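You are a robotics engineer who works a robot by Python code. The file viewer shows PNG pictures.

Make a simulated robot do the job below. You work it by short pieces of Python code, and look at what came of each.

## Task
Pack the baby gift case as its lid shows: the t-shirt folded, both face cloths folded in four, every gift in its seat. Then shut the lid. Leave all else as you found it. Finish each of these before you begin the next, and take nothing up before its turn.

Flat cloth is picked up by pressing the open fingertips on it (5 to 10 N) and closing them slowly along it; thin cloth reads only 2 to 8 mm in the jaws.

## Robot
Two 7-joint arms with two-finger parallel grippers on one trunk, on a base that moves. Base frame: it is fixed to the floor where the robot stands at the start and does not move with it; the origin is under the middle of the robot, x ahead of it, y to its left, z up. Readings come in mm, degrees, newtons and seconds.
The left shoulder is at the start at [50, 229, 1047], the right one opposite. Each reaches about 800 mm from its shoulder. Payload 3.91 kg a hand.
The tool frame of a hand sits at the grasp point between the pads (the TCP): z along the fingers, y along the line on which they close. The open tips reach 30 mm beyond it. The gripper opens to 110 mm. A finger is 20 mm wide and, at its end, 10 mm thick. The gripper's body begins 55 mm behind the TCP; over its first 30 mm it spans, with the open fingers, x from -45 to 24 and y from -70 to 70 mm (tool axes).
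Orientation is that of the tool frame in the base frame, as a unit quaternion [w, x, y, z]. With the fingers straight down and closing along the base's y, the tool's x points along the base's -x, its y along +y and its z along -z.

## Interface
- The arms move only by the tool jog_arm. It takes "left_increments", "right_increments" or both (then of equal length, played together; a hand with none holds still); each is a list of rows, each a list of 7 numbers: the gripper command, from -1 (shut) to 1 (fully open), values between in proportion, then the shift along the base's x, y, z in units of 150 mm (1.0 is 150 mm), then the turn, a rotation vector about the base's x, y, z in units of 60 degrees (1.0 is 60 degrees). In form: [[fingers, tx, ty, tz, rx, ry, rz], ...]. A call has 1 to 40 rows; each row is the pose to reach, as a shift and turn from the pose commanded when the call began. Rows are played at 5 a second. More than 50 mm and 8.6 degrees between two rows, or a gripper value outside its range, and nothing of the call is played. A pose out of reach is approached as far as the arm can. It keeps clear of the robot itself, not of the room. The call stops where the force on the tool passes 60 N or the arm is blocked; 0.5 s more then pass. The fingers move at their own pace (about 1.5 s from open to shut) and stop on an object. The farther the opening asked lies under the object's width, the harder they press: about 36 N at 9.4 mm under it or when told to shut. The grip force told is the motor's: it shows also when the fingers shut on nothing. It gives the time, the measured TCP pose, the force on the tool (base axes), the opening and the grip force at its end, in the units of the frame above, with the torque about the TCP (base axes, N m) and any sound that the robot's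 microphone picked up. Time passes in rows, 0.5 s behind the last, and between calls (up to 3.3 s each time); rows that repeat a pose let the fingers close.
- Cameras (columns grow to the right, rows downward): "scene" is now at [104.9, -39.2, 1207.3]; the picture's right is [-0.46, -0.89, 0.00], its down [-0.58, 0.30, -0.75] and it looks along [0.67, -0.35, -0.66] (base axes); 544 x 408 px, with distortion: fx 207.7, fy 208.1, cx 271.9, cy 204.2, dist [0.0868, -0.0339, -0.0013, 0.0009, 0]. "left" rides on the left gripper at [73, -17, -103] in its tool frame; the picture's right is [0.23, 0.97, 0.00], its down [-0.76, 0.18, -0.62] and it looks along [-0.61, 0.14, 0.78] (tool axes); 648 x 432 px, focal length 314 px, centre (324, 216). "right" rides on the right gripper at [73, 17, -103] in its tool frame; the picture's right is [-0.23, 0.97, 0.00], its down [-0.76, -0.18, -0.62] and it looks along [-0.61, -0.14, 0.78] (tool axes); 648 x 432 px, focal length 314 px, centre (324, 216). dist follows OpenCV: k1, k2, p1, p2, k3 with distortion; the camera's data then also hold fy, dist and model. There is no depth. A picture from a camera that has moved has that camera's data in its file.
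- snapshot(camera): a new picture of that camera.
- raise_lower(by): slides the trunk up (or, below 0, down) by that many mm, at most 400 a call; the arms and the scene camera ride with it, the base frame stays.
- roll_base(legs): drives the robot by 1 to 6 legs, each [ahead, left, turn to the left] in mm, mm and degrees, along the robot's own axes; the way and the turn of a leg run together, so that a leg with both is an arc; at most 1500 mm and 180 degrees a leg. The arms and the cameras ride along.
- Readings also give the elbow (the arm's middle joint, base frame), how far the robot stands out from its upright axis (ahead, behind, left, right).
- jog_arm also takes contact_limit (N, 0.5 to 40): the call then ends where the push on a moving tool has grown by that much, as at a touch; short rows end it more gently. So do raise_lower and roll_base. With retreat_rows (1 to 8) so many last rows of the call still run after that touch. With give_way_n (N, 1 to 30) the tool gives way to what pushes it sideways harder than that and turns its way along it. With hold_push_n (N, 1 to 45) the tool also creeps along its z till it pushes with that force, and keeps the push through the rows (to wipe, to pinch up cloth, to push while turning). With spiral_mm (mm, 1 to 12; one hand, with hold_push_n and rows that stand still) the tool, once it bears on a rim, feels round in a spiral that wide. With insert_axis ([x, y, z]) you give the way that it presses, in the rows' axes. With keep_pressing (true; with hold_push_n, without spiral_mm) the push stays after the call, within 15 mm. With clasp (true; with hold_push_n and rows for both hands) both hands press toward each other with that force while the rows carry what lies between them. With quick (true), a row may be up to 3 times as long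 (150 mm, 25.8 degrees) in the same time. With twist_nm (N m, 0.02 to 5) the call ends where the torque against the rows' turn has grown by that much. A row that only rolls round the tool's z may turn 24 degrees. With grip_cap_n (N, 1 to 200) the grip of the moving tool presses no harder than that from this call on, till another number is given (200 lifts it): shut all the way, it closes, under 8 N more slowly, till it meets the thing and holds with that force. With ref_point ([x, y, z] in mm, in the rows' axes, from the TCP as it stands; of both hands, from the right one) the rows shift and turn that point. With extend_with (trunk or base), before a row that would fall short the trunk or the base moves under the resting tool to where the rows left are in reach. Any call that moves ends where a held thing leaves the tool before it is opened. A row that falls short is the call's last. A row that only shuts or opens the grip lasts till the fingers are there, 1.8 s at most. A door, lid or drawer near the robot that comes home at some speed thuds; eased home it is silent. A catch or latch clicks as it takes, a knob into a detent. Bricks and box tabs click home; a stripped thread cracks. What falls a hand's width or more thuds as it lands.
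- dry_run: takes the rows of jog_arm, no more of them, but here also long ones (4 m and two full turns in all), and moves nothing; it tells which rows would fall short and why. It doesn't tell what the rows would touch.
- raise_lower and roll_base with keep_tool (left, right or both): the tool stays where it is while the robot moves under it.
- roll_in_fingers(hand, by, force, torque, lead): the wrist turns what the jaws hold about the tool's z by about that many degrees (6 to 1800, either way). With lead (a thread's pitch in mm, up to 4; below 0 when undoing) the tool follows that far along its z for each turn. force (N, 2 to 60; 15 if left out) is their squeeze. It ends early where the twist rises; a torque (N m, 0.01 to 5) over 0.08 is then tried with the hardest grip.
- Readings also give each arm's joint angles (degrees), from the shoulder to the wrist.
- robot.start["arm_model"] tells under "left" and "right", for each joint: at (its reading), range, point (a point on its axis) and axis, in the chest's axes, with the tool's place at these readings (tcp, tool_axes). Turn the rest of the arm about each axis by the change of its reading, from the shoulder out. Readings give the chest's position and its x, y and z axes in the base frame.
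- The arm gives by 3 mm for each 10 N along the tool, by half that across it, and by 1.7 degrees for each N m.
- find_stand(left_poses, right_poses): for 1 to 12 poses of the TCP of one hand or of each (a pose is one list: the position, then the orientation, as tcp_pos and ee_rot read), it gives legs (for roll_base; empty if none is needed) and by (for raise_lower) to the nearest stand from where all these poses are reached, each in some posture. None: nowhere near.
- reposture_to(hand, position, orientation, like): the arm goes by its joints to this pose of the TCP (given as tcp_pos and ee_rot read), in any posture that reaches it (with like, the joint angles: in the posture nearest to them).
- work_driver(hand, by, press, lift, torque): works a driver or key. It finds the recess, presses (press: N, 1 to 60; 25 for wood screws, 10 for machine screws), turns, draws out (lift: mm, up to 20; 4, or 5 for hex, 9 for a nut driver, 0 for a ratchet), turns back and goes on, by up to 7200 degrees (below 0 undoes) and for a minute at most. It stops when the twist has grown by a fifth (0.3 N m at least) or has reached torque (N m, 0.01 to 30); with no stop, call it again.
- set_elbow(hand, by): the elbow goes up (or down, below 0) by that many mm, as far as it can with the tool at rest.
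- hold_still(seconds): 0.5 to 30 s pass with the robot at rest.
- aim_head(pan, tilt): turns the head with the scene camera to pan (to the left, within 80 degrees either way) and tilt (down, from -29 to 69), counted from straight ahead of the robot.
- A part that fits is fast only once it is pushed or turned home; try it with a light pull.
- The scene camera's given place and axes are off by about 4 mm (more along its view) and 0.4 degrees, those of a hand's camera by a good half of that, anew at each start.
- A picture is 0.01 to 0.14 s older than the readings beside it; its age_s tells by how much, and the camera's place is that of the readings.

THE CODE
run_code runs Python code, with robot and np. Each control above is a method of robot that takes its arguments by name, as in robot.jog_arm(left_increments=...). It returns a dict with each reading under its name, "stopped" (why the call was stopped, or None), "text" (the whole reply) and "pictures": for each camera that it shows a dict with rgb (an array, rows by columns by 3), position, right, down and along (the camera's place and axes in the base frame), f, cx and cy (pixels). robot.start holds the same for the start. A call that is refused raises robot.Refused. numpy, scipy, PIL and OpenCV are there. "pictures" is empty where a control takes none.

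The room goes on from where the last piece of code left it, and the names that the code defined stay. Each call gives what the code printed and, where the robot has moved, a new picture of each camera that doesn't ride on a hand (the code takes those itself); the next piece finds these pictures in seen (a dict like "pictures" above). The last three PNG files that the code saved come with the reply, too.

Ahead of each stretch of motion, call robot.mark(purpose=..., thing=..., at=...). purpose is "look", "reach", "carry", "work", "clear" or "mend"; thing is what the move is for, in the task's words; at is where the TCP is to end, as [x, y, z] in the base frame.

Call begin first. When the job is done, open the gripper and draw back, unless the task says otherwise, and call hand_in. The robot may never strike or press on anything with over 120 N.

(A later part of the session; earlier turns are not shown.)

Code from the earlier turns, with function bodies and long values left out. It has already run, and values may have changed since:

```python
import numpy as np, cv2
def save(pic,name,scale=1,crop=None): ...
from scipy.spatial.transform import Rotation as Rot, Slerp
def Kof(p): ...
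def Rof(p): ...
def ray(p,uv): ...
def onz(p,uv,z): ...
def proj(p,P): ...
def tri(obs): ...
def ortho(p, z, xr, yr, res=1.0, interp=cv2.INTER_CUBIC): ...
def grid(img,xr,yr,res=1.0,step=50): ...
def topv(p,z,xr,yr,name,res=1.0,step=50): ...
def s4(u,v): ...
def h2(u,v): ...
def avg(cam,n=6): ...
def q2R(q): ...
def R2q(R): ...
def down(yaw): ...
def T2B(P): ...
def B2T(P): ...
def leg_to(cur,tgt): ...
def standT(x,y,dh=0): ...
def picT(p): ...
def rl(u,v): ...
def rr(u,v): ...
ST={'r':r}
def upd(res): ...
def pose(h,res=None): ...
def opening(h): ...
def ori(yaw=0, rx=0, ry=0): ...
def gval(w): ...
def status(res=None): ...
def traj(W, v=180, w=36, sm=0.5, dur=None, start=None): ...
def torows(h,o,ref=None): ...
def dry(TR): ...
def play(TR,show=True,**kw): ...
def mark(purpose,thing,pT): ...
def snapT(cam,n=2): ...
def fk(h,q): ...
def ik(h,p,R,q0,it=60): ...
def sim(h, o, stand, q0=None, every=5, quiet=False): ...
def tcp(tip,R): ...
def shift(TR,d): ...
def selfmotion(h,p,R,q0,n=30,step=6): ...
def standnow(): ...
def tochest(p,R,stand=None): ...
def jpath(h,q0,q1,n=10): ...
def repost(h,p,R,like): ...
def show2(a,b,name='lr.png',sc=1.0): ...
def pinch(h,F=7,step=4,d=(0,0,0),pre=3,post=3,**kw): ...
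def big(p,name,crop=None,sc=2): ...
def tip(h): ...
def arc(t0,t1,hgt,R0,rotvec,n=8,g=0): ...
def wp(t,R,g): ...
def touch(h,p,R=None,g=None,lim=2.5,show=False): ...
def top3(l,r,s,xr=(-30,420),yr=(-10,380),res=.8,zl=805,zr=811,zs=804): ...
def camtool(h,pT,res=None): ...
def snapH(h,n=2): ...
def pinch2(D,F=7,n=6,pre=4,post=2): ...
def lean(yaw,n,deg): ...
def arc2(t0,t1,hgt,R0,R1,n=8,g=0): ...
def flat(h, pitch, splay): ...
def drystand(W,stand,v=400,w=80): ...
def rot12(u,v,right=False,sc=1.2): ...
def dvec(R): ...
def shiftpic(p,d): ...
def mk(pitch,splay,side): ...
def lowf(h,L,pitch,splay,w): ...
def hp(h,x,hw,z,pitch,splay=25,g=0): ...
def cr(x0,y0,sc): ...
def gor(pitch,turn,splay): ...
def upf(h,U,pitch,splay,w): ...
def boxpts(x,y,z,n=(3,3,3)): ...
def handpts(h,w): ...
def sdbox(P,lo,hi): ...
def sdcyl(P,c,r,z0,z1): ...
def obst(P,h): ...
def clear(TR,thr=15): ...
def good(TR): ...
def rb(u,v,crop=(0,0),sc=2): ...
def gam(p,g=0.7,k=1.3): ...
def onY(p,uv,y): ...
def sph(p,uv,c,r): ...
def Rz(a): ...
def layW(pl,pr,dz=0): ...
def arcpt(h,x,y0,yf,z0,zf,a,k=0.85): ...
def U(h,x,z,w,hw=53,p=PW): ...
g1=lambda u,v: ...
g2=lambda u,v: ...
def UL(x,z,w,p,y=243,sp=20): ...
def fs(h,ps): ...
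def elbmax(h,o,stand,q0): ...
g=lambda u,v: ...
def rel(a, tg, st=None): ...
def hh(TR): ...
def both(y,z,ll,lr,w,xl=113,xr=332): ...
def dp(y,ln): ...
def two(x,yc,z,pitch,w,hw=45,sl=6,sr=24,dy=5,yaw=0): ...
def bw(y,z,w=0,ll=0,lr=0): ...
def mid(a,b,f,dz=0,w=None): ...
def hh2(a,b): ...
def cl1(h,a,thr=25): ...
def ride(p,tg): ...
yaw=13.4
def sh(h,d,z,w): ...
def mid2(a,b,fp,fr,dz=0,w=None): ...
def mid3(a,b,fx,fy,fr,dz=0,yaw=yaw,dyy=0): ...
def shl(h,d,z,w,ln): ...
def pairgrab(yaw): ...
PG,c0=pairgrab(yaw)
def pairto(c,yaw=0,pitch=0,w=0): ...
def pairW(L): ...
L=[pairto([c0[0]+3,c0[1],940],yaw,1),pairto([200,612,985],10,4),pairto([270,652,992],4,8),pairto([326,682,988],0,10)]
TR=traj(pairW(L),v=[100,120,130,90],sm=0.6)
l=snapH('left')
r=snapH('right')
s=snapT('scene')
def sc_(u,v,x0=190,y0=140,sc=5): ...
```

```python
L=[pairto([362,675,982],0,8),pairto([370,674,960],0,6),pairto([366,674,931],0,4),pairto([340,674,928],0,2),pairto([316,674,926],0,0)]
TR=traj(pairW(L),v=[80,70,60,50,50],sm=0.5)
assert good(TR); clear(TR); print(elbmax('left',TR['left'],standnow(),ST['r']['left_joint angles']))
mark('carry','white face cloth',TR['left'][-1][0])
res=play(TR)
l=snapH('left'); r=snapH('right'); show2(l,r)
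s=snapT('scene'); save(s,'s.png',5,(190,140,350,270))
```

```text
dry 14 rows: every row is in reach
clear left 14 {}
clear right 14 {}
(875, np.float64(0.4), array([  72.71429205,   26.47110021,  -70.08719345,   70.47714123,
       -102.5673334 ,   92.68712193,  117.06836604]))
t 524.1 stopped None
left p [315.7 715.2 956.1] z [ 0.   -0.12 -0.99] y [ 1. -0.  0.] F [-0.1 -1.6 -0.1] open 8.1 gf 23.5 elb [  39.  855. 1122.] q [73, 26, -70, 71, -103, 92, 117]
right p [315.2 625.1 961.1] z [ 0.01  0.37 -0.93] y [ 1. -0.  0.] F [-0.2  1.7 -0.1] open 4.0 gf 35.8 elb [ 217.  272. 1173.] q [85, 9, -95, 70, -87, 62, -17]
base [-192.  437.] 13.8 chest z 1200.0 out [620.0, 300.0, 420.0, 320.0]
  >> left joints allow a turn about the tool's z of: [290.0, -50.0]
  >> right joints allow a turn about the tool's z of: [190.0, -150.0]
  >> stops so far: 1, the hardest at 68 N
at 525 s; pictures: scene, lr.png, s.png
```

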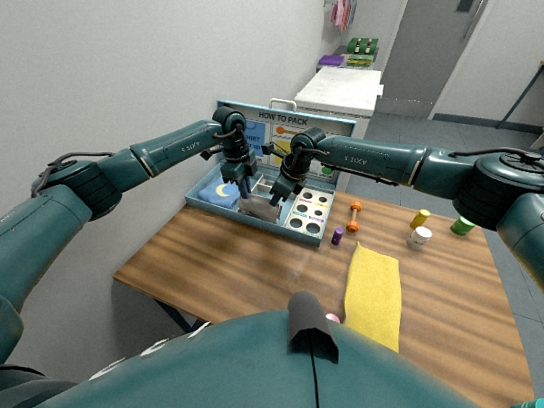

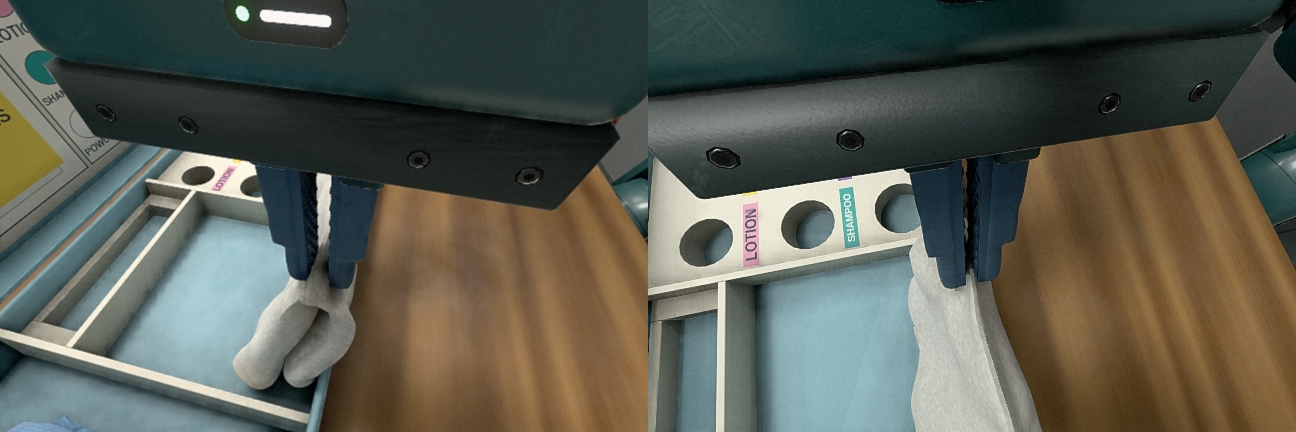

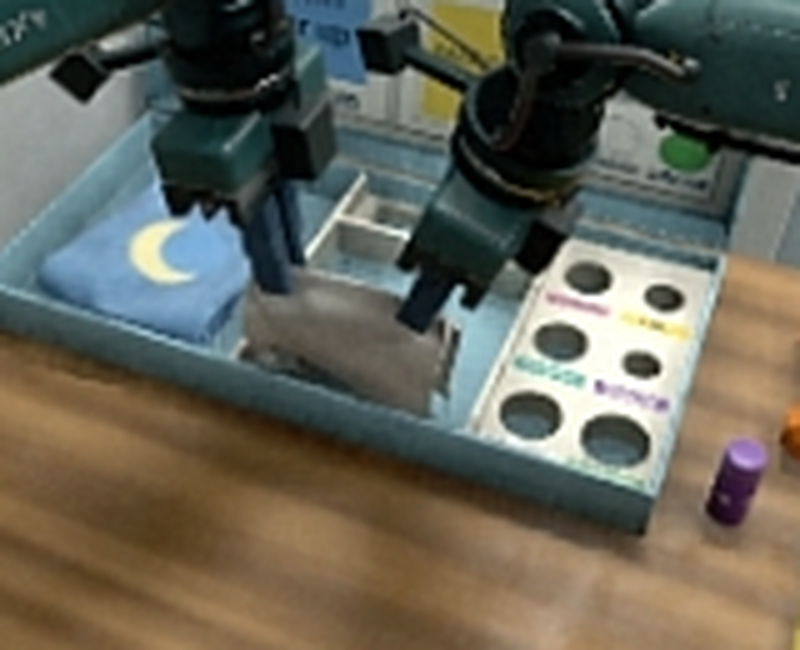

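```python
for nm,uv in (('far',(257,386)),('near',(298,384)),('knee',(354,325))):
    print(nm,[onz(l,rot12(*uv,sc=1),z).round() for z in (805,815,825,850,870)])
big(l,'bl.png',(180,200,420,432),4); big(r,'br.png',(200,190,440,432),3)
```

```text
far [array([355., 741., 805.]), array([353., 743., 815.]), array([350., 746., 825.]), array([344., 752., 850.]), array([340., 757., 870.])]
near [array([327., 733., 805.]), array([325., 735., 815.]), array([324., 738., 825.]), array([321., 745., 850.]), array([319., 751., 870.])]
knee [array([294., 679., 805.]), array([294., 684., 815.]), array([294., 689., 825.]), array([295., 701., 850.]), array([295., 711., 870.])]
at 525 s; pictures: bl.png, br.png
```

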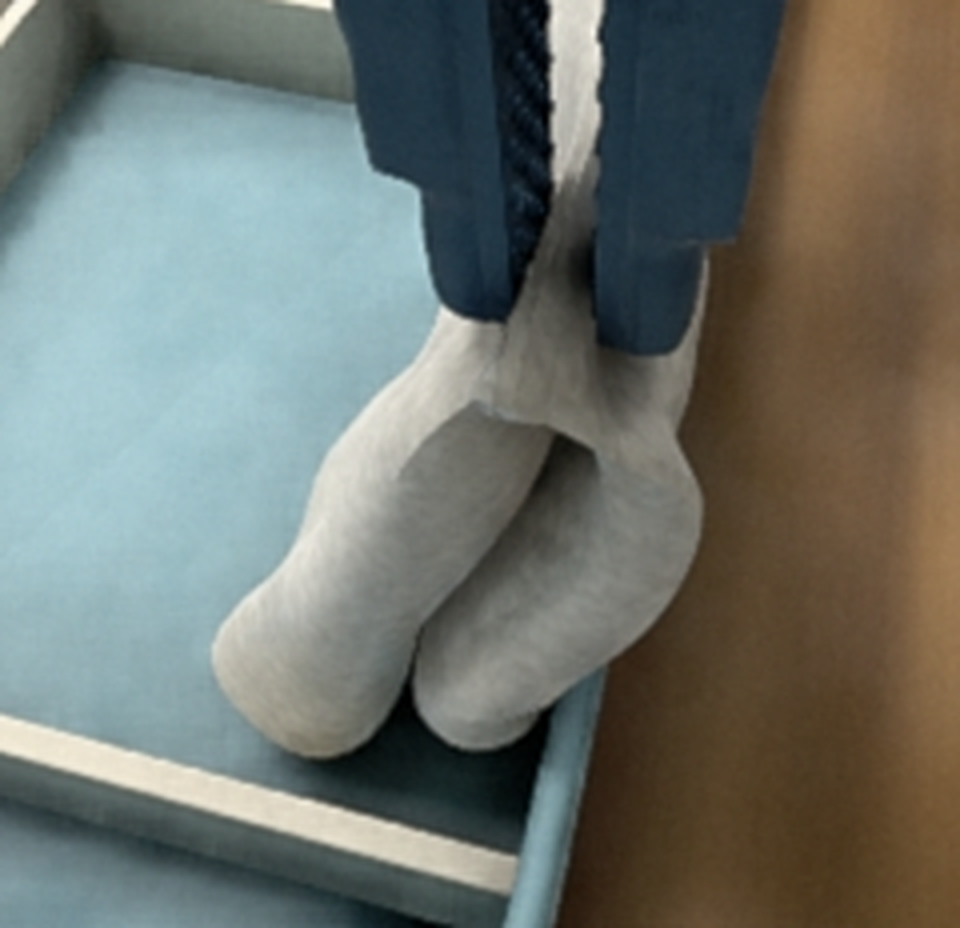

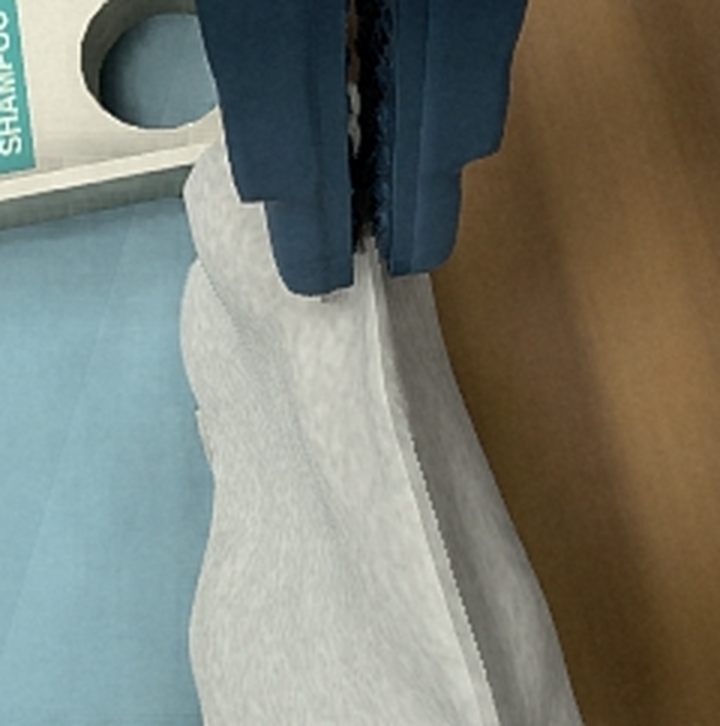

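```python
L=[pairto([318,674,917],0,0),pairto([340,674,906],0,3),pairto([376,674,888],0,8),pairto([413,674,855],0,13),pairto([436,674,829],0,17),pairto([441,674,823],0,18)]
TR=traj(pairW(L),v=[50,60,70,70,60,40],sm=0.4)
assert good(TR); clear(TR)
mark('carry','white face cloth',TR['left'][-1][0])
res=play(TR)
l=snapH('left'); r=snapH('right'); show2(l,r)
s=snapT('scene'); save(s,'s.png',5,(190,140,350,270))
```

```text
dry 15 rows: every row is in reach
clear left 15 {('fing', 'case'): (12.9, 15)}
clear right 15 {('fing', 'case'): (8.6, 15)}
t 528.0 stopped None
left p [431.4 713.4 853.2] z [ 0.3  -0.12 -0.95] y [ 0.95 -0.    0.3 ] F [-0.7 -3.4  1.7] open 7.8 gf 22.1 elb [  81.  755. 1095.] q [69, 6, -70, 29, -110, 62, 94]
right p [431.6 626.  858.3] z [ 0.28  0.38 -0.88] y [0.95 0.   0.3 ] F [-0.2  3.6  0.8] open 4.0 gf 36.0 elb [ 187.  340. 1112.] q [74, -4, -97, 32, -93, 46, -42]
base [-192.  437.] 13.8 chest z 1200.0 out [720.0, 300.0, 310.0, 300.0]
  >> left joints allow a turn about the tool's z of: [260.0, -80.0]
  >> right joints allow a turn about the tool's z of: [210.0, -130.0]
  >> stops so far: 1, the hardest at 68 N
at 528 s; pictures: scene, lr.png, s.png
```

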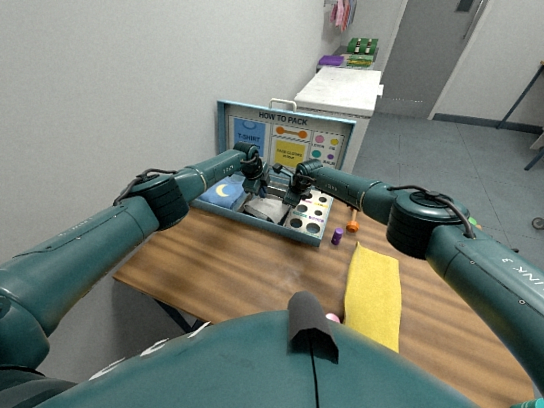

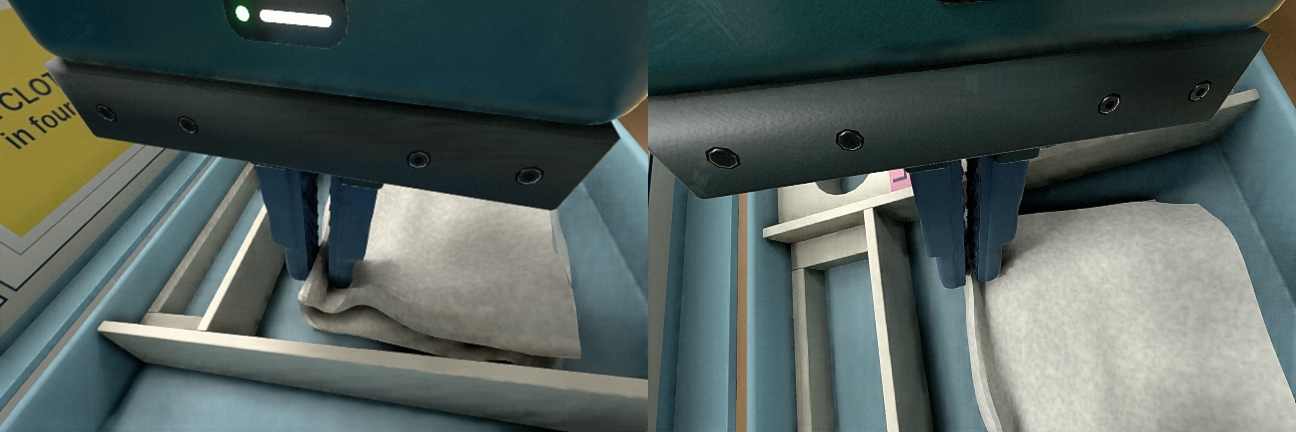

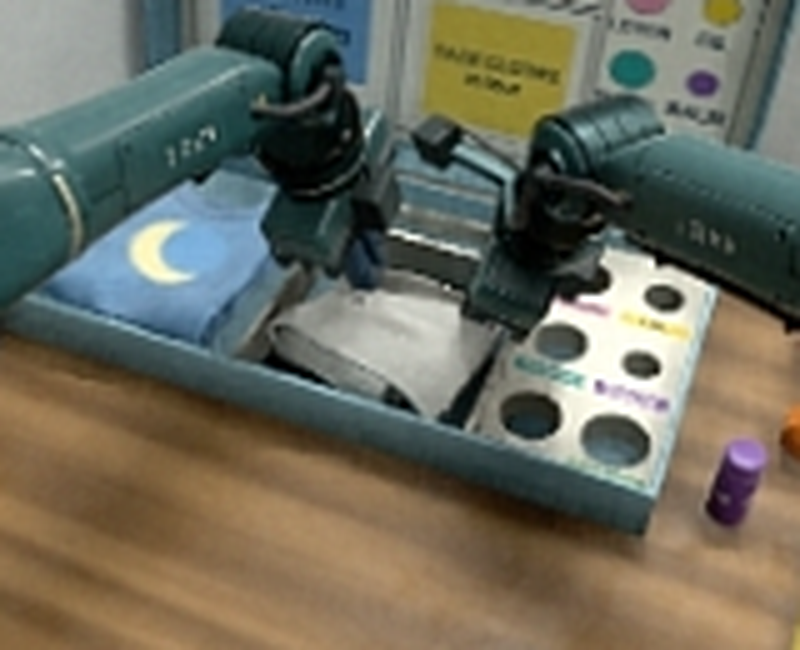

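```python
L=[pairto([440,674,823],0,18,17),pairto([445,674,826],0,18,17),pairto([446,674,848],0,17,18),pairto([425,668,900],0,13,24),pairto([385,660,930],0,8,30)]
TR=traj(pairW(L),v=[50,40,70,120,120],sm=0.4,dur=[0.6,0,0,0,0])
assert good(TR); clear(TR)
mark('clear','white face cloth',TR['left'][-1][0])
res=play(TR)
l=snapH('left'); r=snapH('right'); show2(l,r)
s=snapT('scene'); save(s,'s.png',5,(190,140,350,270))
top3(l,r,s,xr=(270,560),yr=(560,790),res=.55,zl=820,zr=826,zs=822)
```

```text
dry 12 rows: every row is in reach
clear left 12 {('fing', 'case'): (3.8, 6)}
clear right 12 {('fing', 'case'): (0.7, 6)}
t 531.2 stopped None
left p [380.6 703.2 959.3] z [ 0.15 -0.12 -0.98] y [0.99 0.   0.15] F [-0.3  0.2 -0.2] open 30.4 gf 0.1 elb [  67.  816. 1132.] q [75, 18, -71, 56, -106, 84, 111]
right p [383.  609.3 965.4] z [ 0.13  0.37 -0.92] y [0.99 0.   0.14] F [ 0.4 -0.   0.1] open 30.1 gf 0.0 elb [ 217.  276. 1178.] q [86, 8, -96, 60, -88, 60, -27]
base [-192.  437.] 13.8 chest z 1201.6 out [680.0, 300.0, 380.0, 320.0]
  >> left joints allow a turn about the tool's z of: [280.0, -60.0]
  >> right joints allow a turn about the tool's z of: [200.0, -140.0]
  >> stops so far: 1, the hardest at 68 N
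at 531 s; pictures: scene, lr.png, s.png, top.png
```

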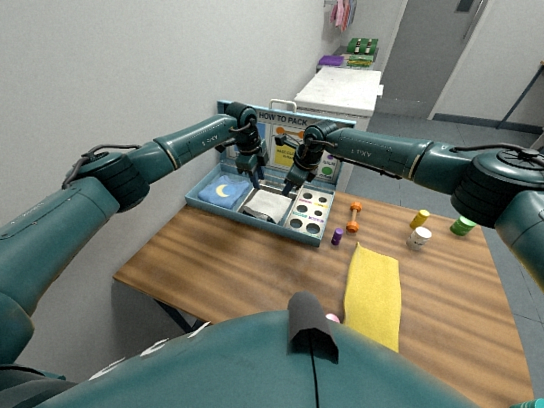

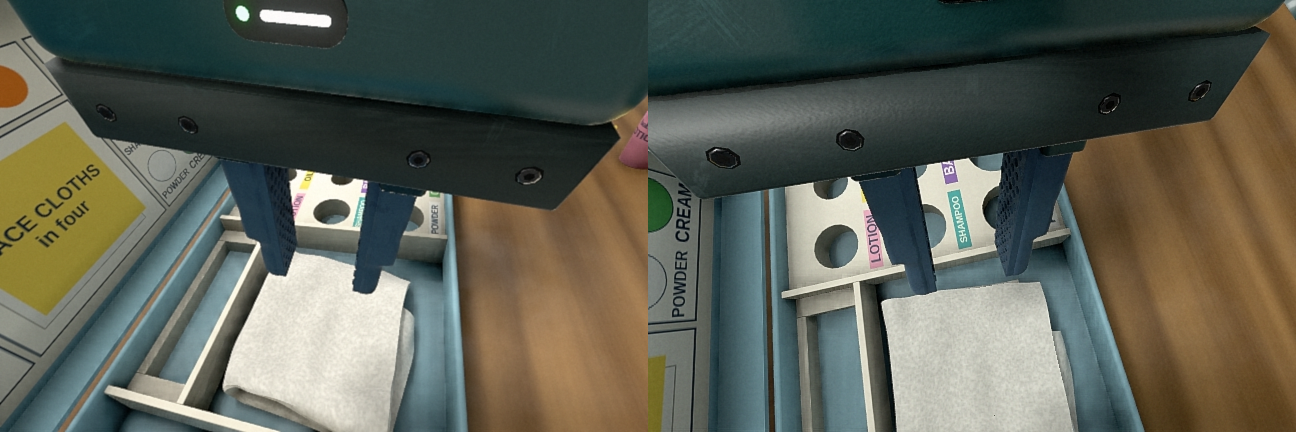

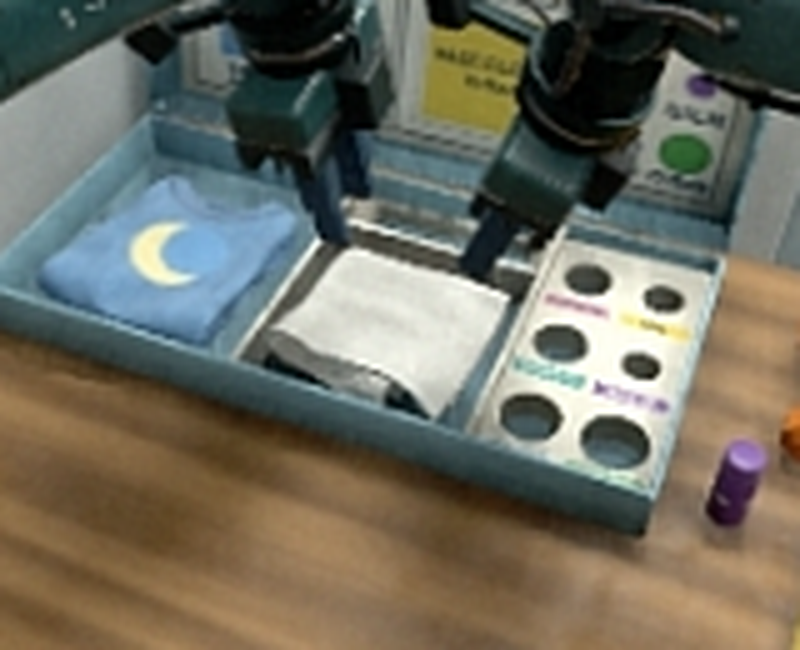

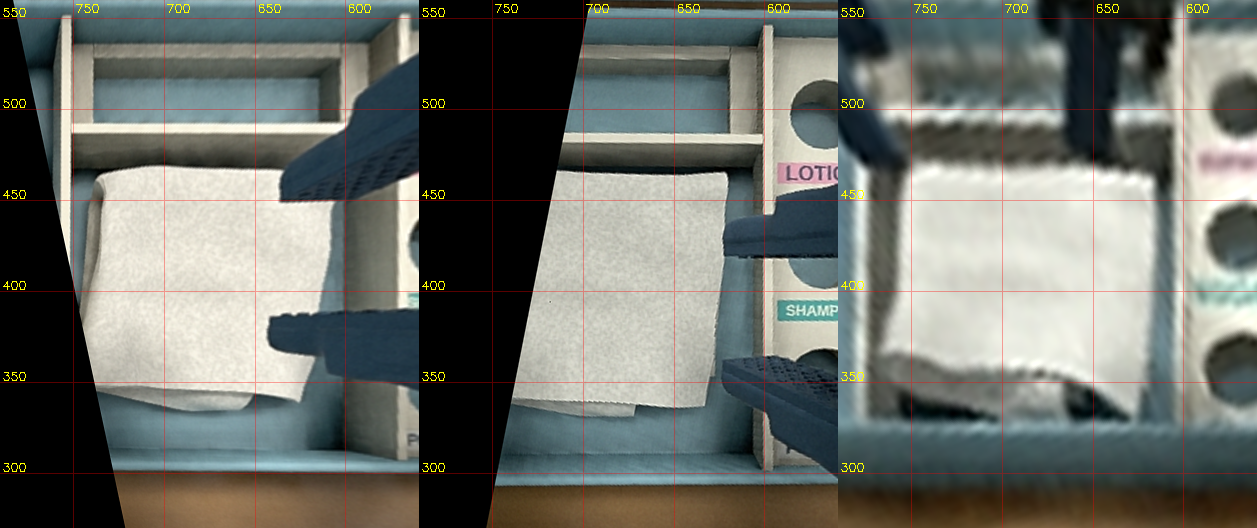

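```python
s=snapT('scene',8); save(s,'s.png',14,(236,184,298,230))
l=snapH('left',4); r=snapH('right',4)
big(l,'bl.png',(200,230,470,432),4); big(r,'br.png',(210,250,500,432),4)
```

```text
at 531 s; pictures: s.png, bl.png, br.png
```

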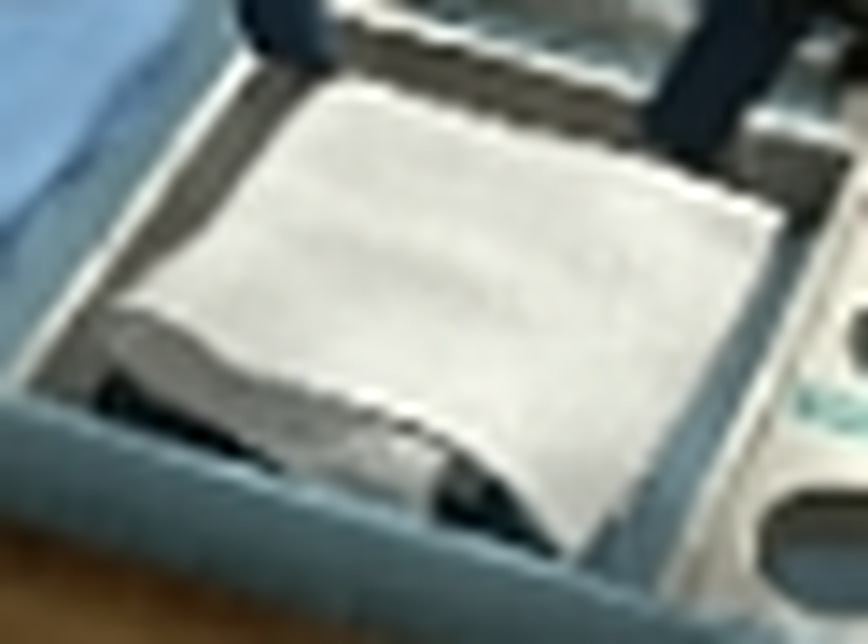

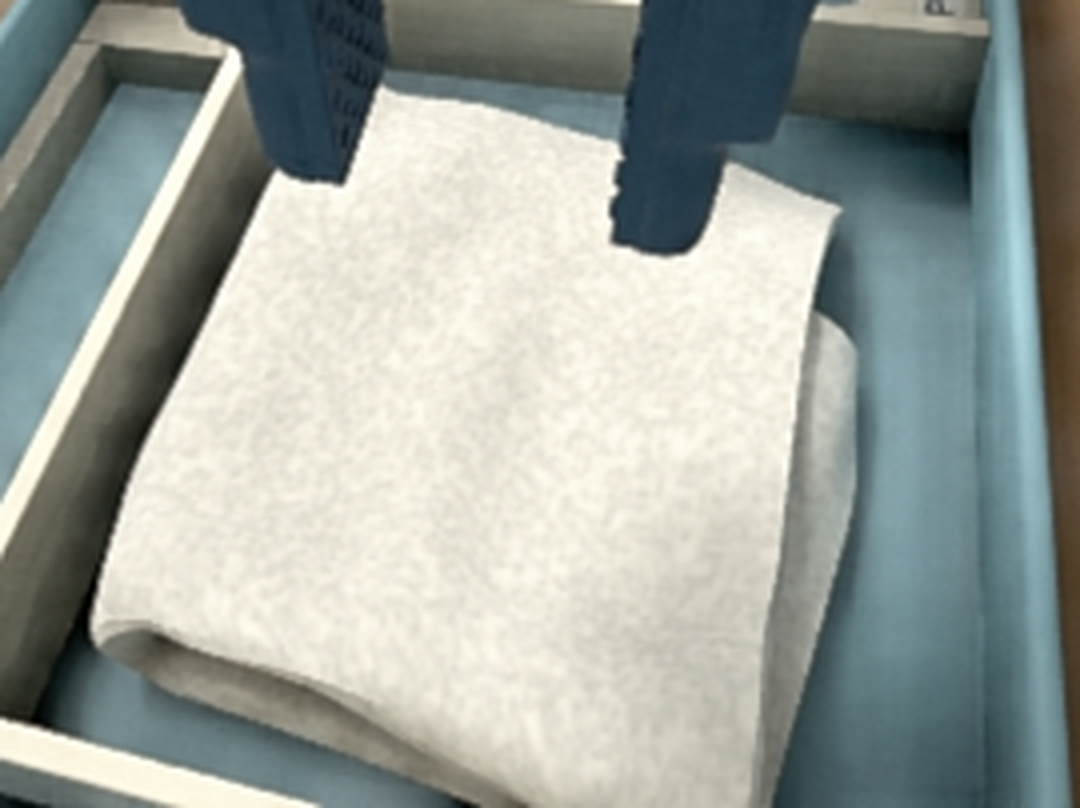

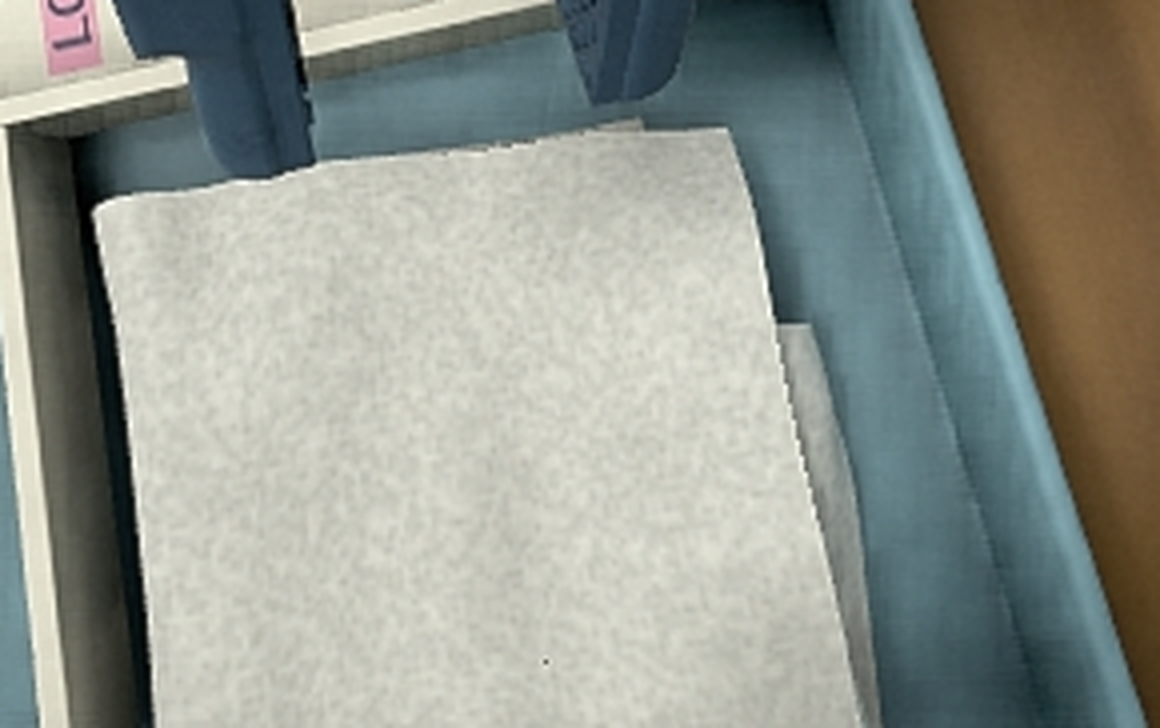

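```python
Rl=gor(4,180,0)
a1=wp([356,694,880],Rl,40); a2=wp([354,692,845],Rl,40); a3=wp([354,692,817],Rl,40)
Rr_=flat('right',5,18)
r1=wp([320,600,935],Rr_,36); r2=wp([255,592,915],Rr_,40); r3=wp([235,590,900],Rr_,40)
TR=traj({'left':[a1,a2,a3],'right':[r1,r2,r3]},v=[120,90,45],sm=0.4)
print(good(TR)); clear(TR); print([float(hh2(a,b)) for a,b in zip(TR['left'],TR['right'])])
```

```text
dry 12 rows: every row is in reach
True
clear left 12 {('fing', 'case'): (6.9, 12), ('fing', 'table'): (14.4, 12)}
clear right 12 {}
[6.0, 5.9, 4.7, 6.8, 8.5, 7.7, 8.1, 5.3, 14.3, 18.5, 22.4, 24.1]
at 531 s; pictures: scene
```

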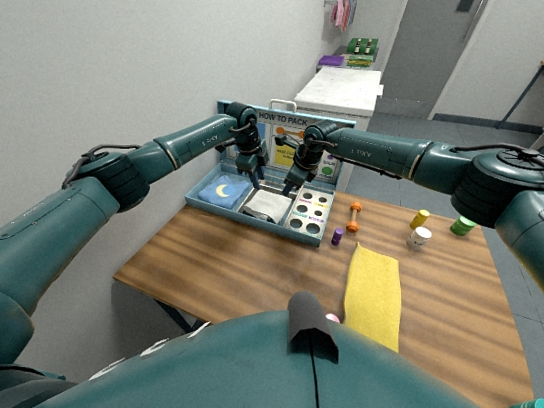

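```python
Rr_=flat('right',5,22)
r1=wp([315,575,935],Rr_,36); r2=wp([240,580,905],Rr_,40)
a1=wp([362,696,895],gor(5,180,-3),38)
TR=traj({'left':[a1,a2],'right':[r1,r2]},v=[130,110],sm=0.4)
assert good(TR); clear(TR); print([float(hh2(a,b)) for a,b in zip(TR['left'],TR['right'])])
mark('mend','white face cloth',a2[0])
res=play(TR)
l=snapH('left'); r=snapH('right'); show2(l,r)
big(l,'bl.png',(180,150,520,432),3);big(r,'br.png',(0,230,330,432),3)
```

```text
dry 9 rows: every row is in reach
clear left 9 {}
clear right 9 {}
[8.7, 12.2, 15.8, 23.9, 27.2, 20.0, 14.5, 19.8, 24.1]
t 533.4 stopped None
left p [351.8 692.2 875.3] z [ 0.07 -0.   -1.  ] y [1.   0.   0.07] F [-0.1  0.3  0. ] open 40.6 gf 0.1 elb [  62.  805. 1098.] q [69, 16, -77, 57, -112, 82, 116]
right p [238.  569.2 933. ] z [ 0.08  0.37 -0.93] y [ 1.   -0.    0.09] F [ 0.4 -0.4 -0.2] open 40.3 gf 0.1 elb [ 221.  207. 1179.] q [87, 21, -103, 100, -103, 56, 6]
base [-192.  437.] 13.8 chest z 1201.1 out [650.0, 300.0, 370.0, 380.0]
  >> left joints allow a turn about the tool's z of: [290.0, -60.0]
  >> right joints allow a turn about the tool's z of: [170.0, -180.0]
  >> stops so far: 1, the hardest at 68 N
at 533 s; pictures: scene, lr.png, bl.png, br.png
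```

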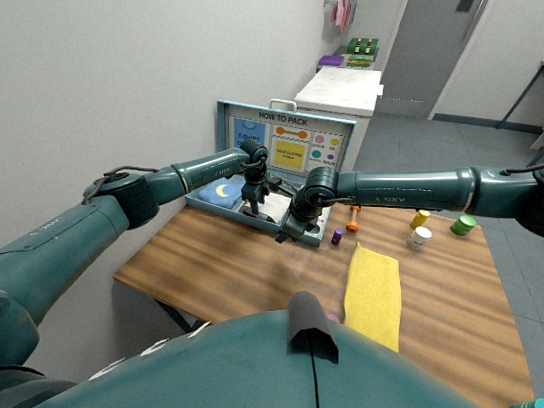

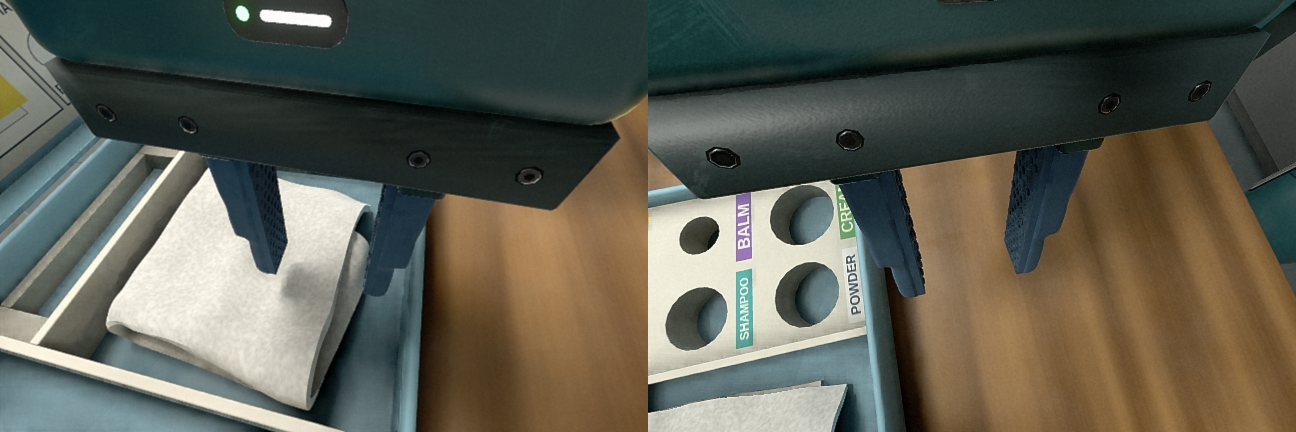

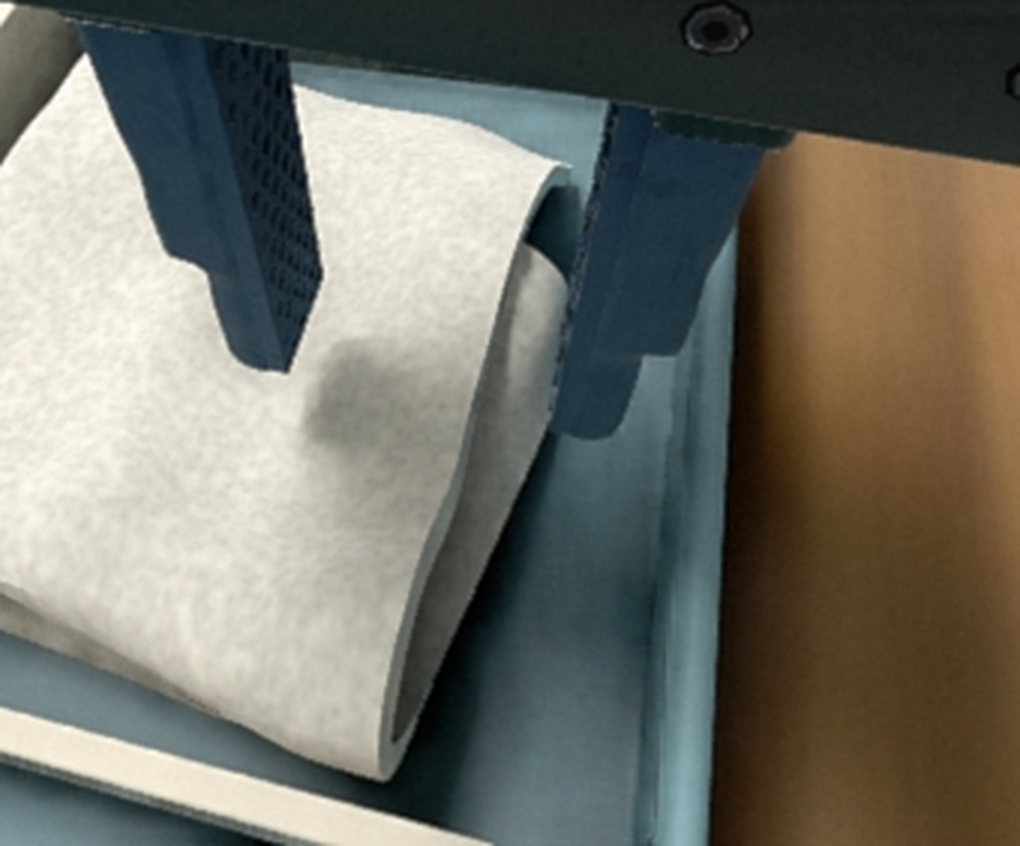

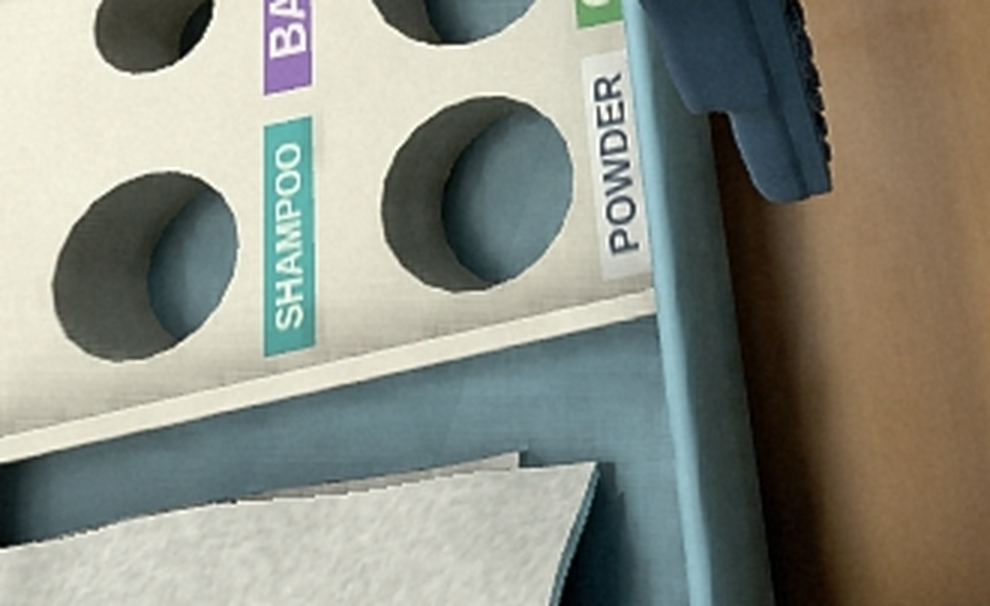

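```python
rA=r  # good view of the tray
TR=traj({'left':[wp([354,692,816],Rl,40)]},v=50,sm=0.3)
mark('mend','white face cloth',TR['left'][-1][0])
res=play(TR,show=False)
print(res['stopped'],res['left_force on the tool'] if 'left_force on the tool' in res else '')
res=pinch2({'left':[0,0,0]},F=4,n=5,pre=3,post=2)
print(tip('left'))
l=snapH('left'); big(l,'bl.png',(130,150,520,432),2.5)
```

```text
None 
t 537.9 stopped None
left p [352.4 691.9 848.1] z [ 0.07  0.   -1.  ] y [ 1.   -0.    0.07] F [-0.9 -0.3  4.6] open 9.0 gf 35.9 elb [  61.  797. 1087.] q [67, 15, -78, 54, -113, 78, 114]
right p [237.8 569.3 933.4] z [ 0.09  0.37 -0.93] y [ 1.   -0.01  0.09] F [ 0.5 -0.2  0. ] open 40.3 gf 0.0 elb [ 221.  207. 1179.] q [87, 21, -103, 100, -103, 56, 6]
base [-192.  437.] 13.8 chest z 1201.0 out [650.0, 300.0, 360.0, 380.0]
  >> left joints allow a turn about the tool's z of: [280.0, -60.0]
  >> stops so far: 1, the hardest at 68 N
[354.54763743 691.96514876 818.17783596]
at 538 s; pictures: scene, bl.png
```

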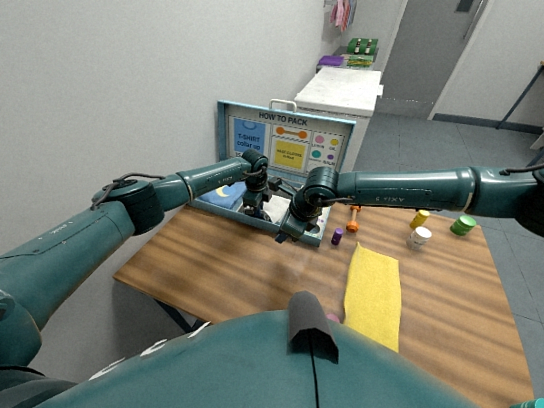

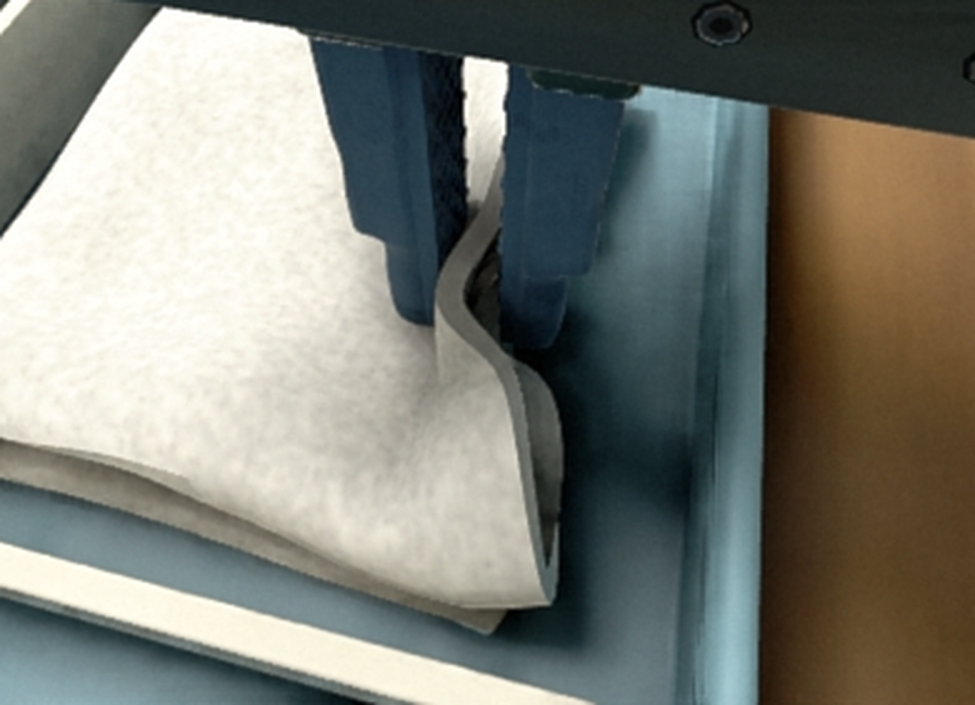

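```python
TR=traj({'left':[wp([358,692,845],Rl,0),wp([370,692,872],Rl,0)]},v=70,sm=0.3)
mark('mend','white face cloth',TR['left'][-1][0])
res=play(TR)
l=snapH('left'); r=snapH('right'); big(l,'bl.png',(130,150,520,432),2.5); big(r,'br.png',(0,230,330,432),3)
s=snapT('scene',6); save(s,'s.png',12,(230,175,305,232))
```

```text
t 539.8 stopped None
left p [367.6 692.1 899.7] z [ 0.06 -0.   -1.  ] y [ 1.   -0.    0.06] F [-0.2  0.2 -0.4] open 8.4 gf 35.8 elb [  73.  793. 1112.] q [72, 13, -76, 52, -111, 84, 113]
right p [238.1 569.4 933.3] z [ 0.08  0.37 -0.93] y [ 1.   -0.    0.09] F [ 0.4 -0.3  0.1] open 40.3 gf 0.1 elb [ 221.  207. 1179.] q [87, 21, -103, 100, -103, 56, 6]
base [-192.  437.] 13.8 chest z 1201.0 out [660.0, 300.0, 350.0, 380.0]
  >> left joints allow a turn about the tool's z of: [280.0, -60.0]
  >> stops so far: 1, the hardest at 68 N
at 540 s; pictures: scene, bl.png, br.png, s.png
```

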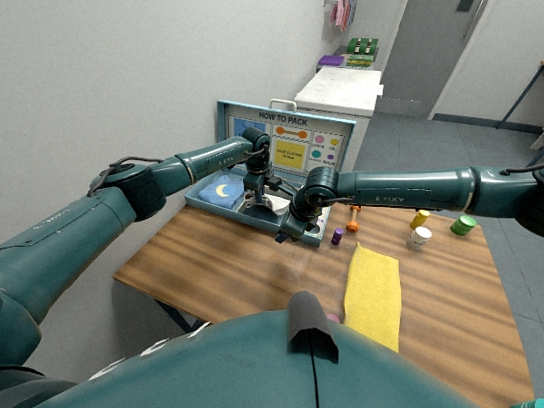

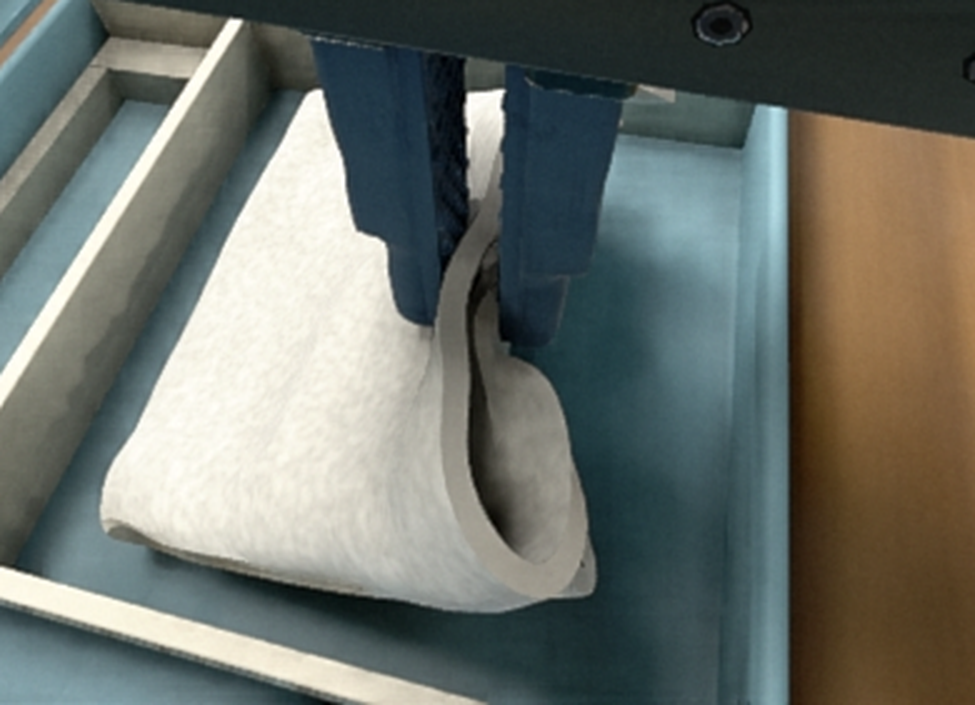

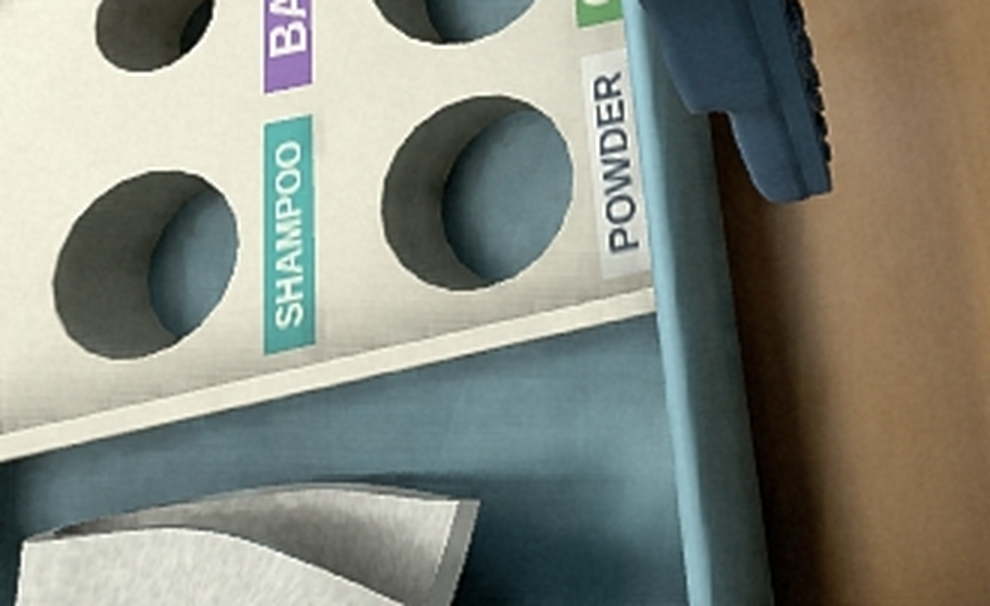

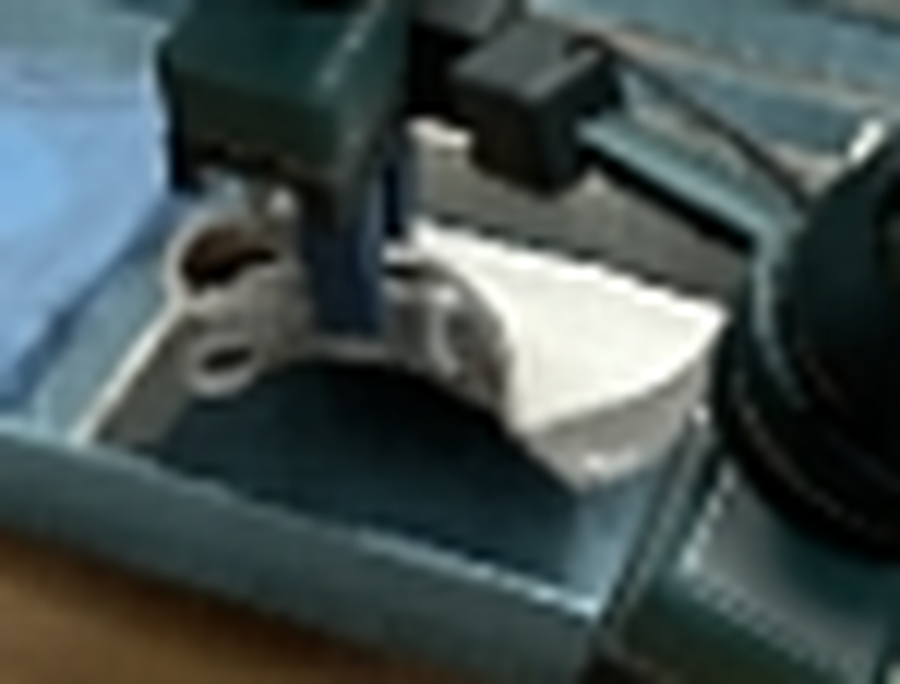

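```python
Rr2=Rz(-20)*flat('right',12,38)
r1=wp([235,622,885],Rr2,40)
TR=traj({'right':[r1]},v=120,sm=0.3)
print(good(TR)); clear(TR); hh(TR)
def campose(h,a):
    pos={'left':[73,-17,-103],'right':[73,17,-103]}[h]; sg=1 if h=='left' else -1
    R=a[1]
    return dict(r,position=a[0]+R.apply(pos),right=R.apply([.23*sg,.97,0]),down=R.apply([-.76,.18*sg,-.62]),along=R.apply([-.61,.14*sg,.78]))
cp=campose('right',r1); print(cp['position'],[proj(cp,np.array(p,float)).round() for p in ([365,660,875],[365,630,850],[365,745,880],[365,692,878])])
```

```text
dry 5 rows: every row is in reach
True
clear right 5 {}
hand-hand 43
[ 213.03782686  604.07213164 1035.0108479 ] [array([496., -14.]), array([495.,  59.]), array([ 420., -166.]), array([469., -72.])]
at 540 s; pictures: scene
```

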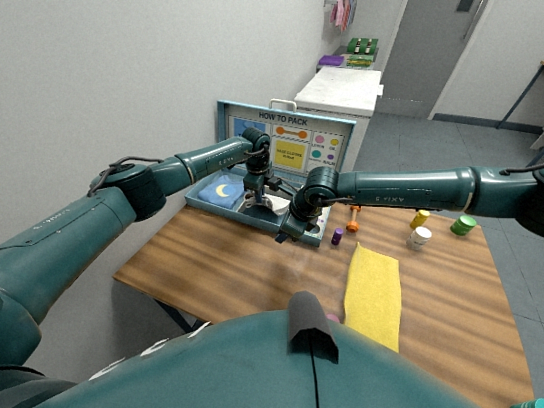

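```python
pts=np.array([[365,660,875],[365,630,850],[365,745,880],[365,692,878]],float)
R0=pose('right')[1]; p0=pose('right')[0]
out=[]
for yw in (0,15,30,45):
  for pt in (10,20,30,40):
    for sp in (20,30,40):
      for y in (620,650,680):
        for x in (230,255):
            R=Rz(yw)*flat('right',pt,sp); a=wp([x,y,880],R,40); cp=campose('right',a)
            uv=np.array([proj(cp,p) for p in pts[[0,1,3]]])
            if uv[:,1].min()>25 and uv[:,1].max()<200 and uv[:,0].max()<620 and uv[:,0].min()>400:
                g=hh2((*pose('left'),9),a)
                if g>20 and not cl1('right',a,15): out.append((round(np.degrees((R*R0.inv()).magnitude())+np.linalg.norm(a[0]-p0)/5),yw,pt,sp,x,y,g,cp['position'].round().tolist(),uv.round().tolist()))
out.sort(); 
for o in out[:8]: print(o)
```

```text
(28, 15, 10, 30, 230, 620, np.float64(24.2), [222.0, 614.0, 1032.0], [[593.0, 103.0], [547.0, 164.0], [610.0, 33.0]])
(31, 15, 20, 20, 230, 620, np.float64(25.0), [190.0, 633.0, 1027.0], [[551.0, 97.0], [506.0, 148.0], [568.0, 33.0]])
(32, 0, 20, 30, 230, 650, np.float64(21.7), [194.0, 647.0, 1028.0], [[542.0, 104.0], [513.0, 159.0], [540.0, 44.0]])
(33, 0, 10, 40, 230, 650, np.float64(25.0), [221.0, 620.0, 1029.0], [[581.0, 103.0], [555.0, 170.0], [572.0, 39.0]])
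(33, 15, 20, 30, 230, 620, np.float64(32.4), [196.0, 608.0, 1028.0], [[551.0, 113.0], [511.0, 168.0], [562.0, 54.0]])
(33, 15, 20, 30, 255, 620, np.float64(29.9), [221.0, 608.0, 1028.0], [[515.0, 108.0], [479.0, 165.0], [525.0, 47.0]])
(35, 15, 10, 40, 230, 620, np.float64(39.2), [229.0, 589.0, 1029.0], [[594.0, 113.0], [554.0, 179.0], [602.0, 49.0]])
(35, 15, 10, 40, 255, 620, np.float64(30.3), [254.0, 589.0, 1029.0], [[546.0, 108.0], [512.0, 175.0], [554.0, 44.0]])
at 540 s; pictures: none, as the robot has not moved
```

```python
a=wp([245,634,880],Rz(12)*flat('right',22,30),40)
print(hh2((*pose('left'),9),a))
TR=traj({'right':[a]},v=120,sm=0.3)
assert good(TR); clear(TR)
mark('look','white face cloth',a[0])
res=play(TR)
r=snapH('right',4); big(r,'br.png',(0,200,300,432),4)
```

```text
18.9
dry 5 rows: every row is in reach
clear right 5 {}
t 541.3 stopped None
left p [367.5 692.2 899.5] z [ 0.06 -0.   -1.  ] y [ 1.   -0.    0.06] F [-0.3  0.1 -0.4] open 8.4 gf 36.0 elb [  73.  793. 1112.] q [72, 13, -76, 52, -111, 84, 113]
right p [238.1 617.5 904.2] z [ 0.21  0.56 -0.8 ] y [0.91 0.2  0.38] F [ 0.4 -0.1 -0.3] open 40.3 gf 0.1 elb [ 217.  226. 1148.] q [81, 17, -106, 98, -127, 43, 3]
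base [-192.  437.] 13.8 chest z 1201.0 out [660.0, 300.0, 350.0, 360.0]
  >> right joints allow a turn about the tool's z of: [220.0, -250.0]
  >> stops so far: 1, the hardest at 68 N
at 541 s; pictures: scene, br.png
```

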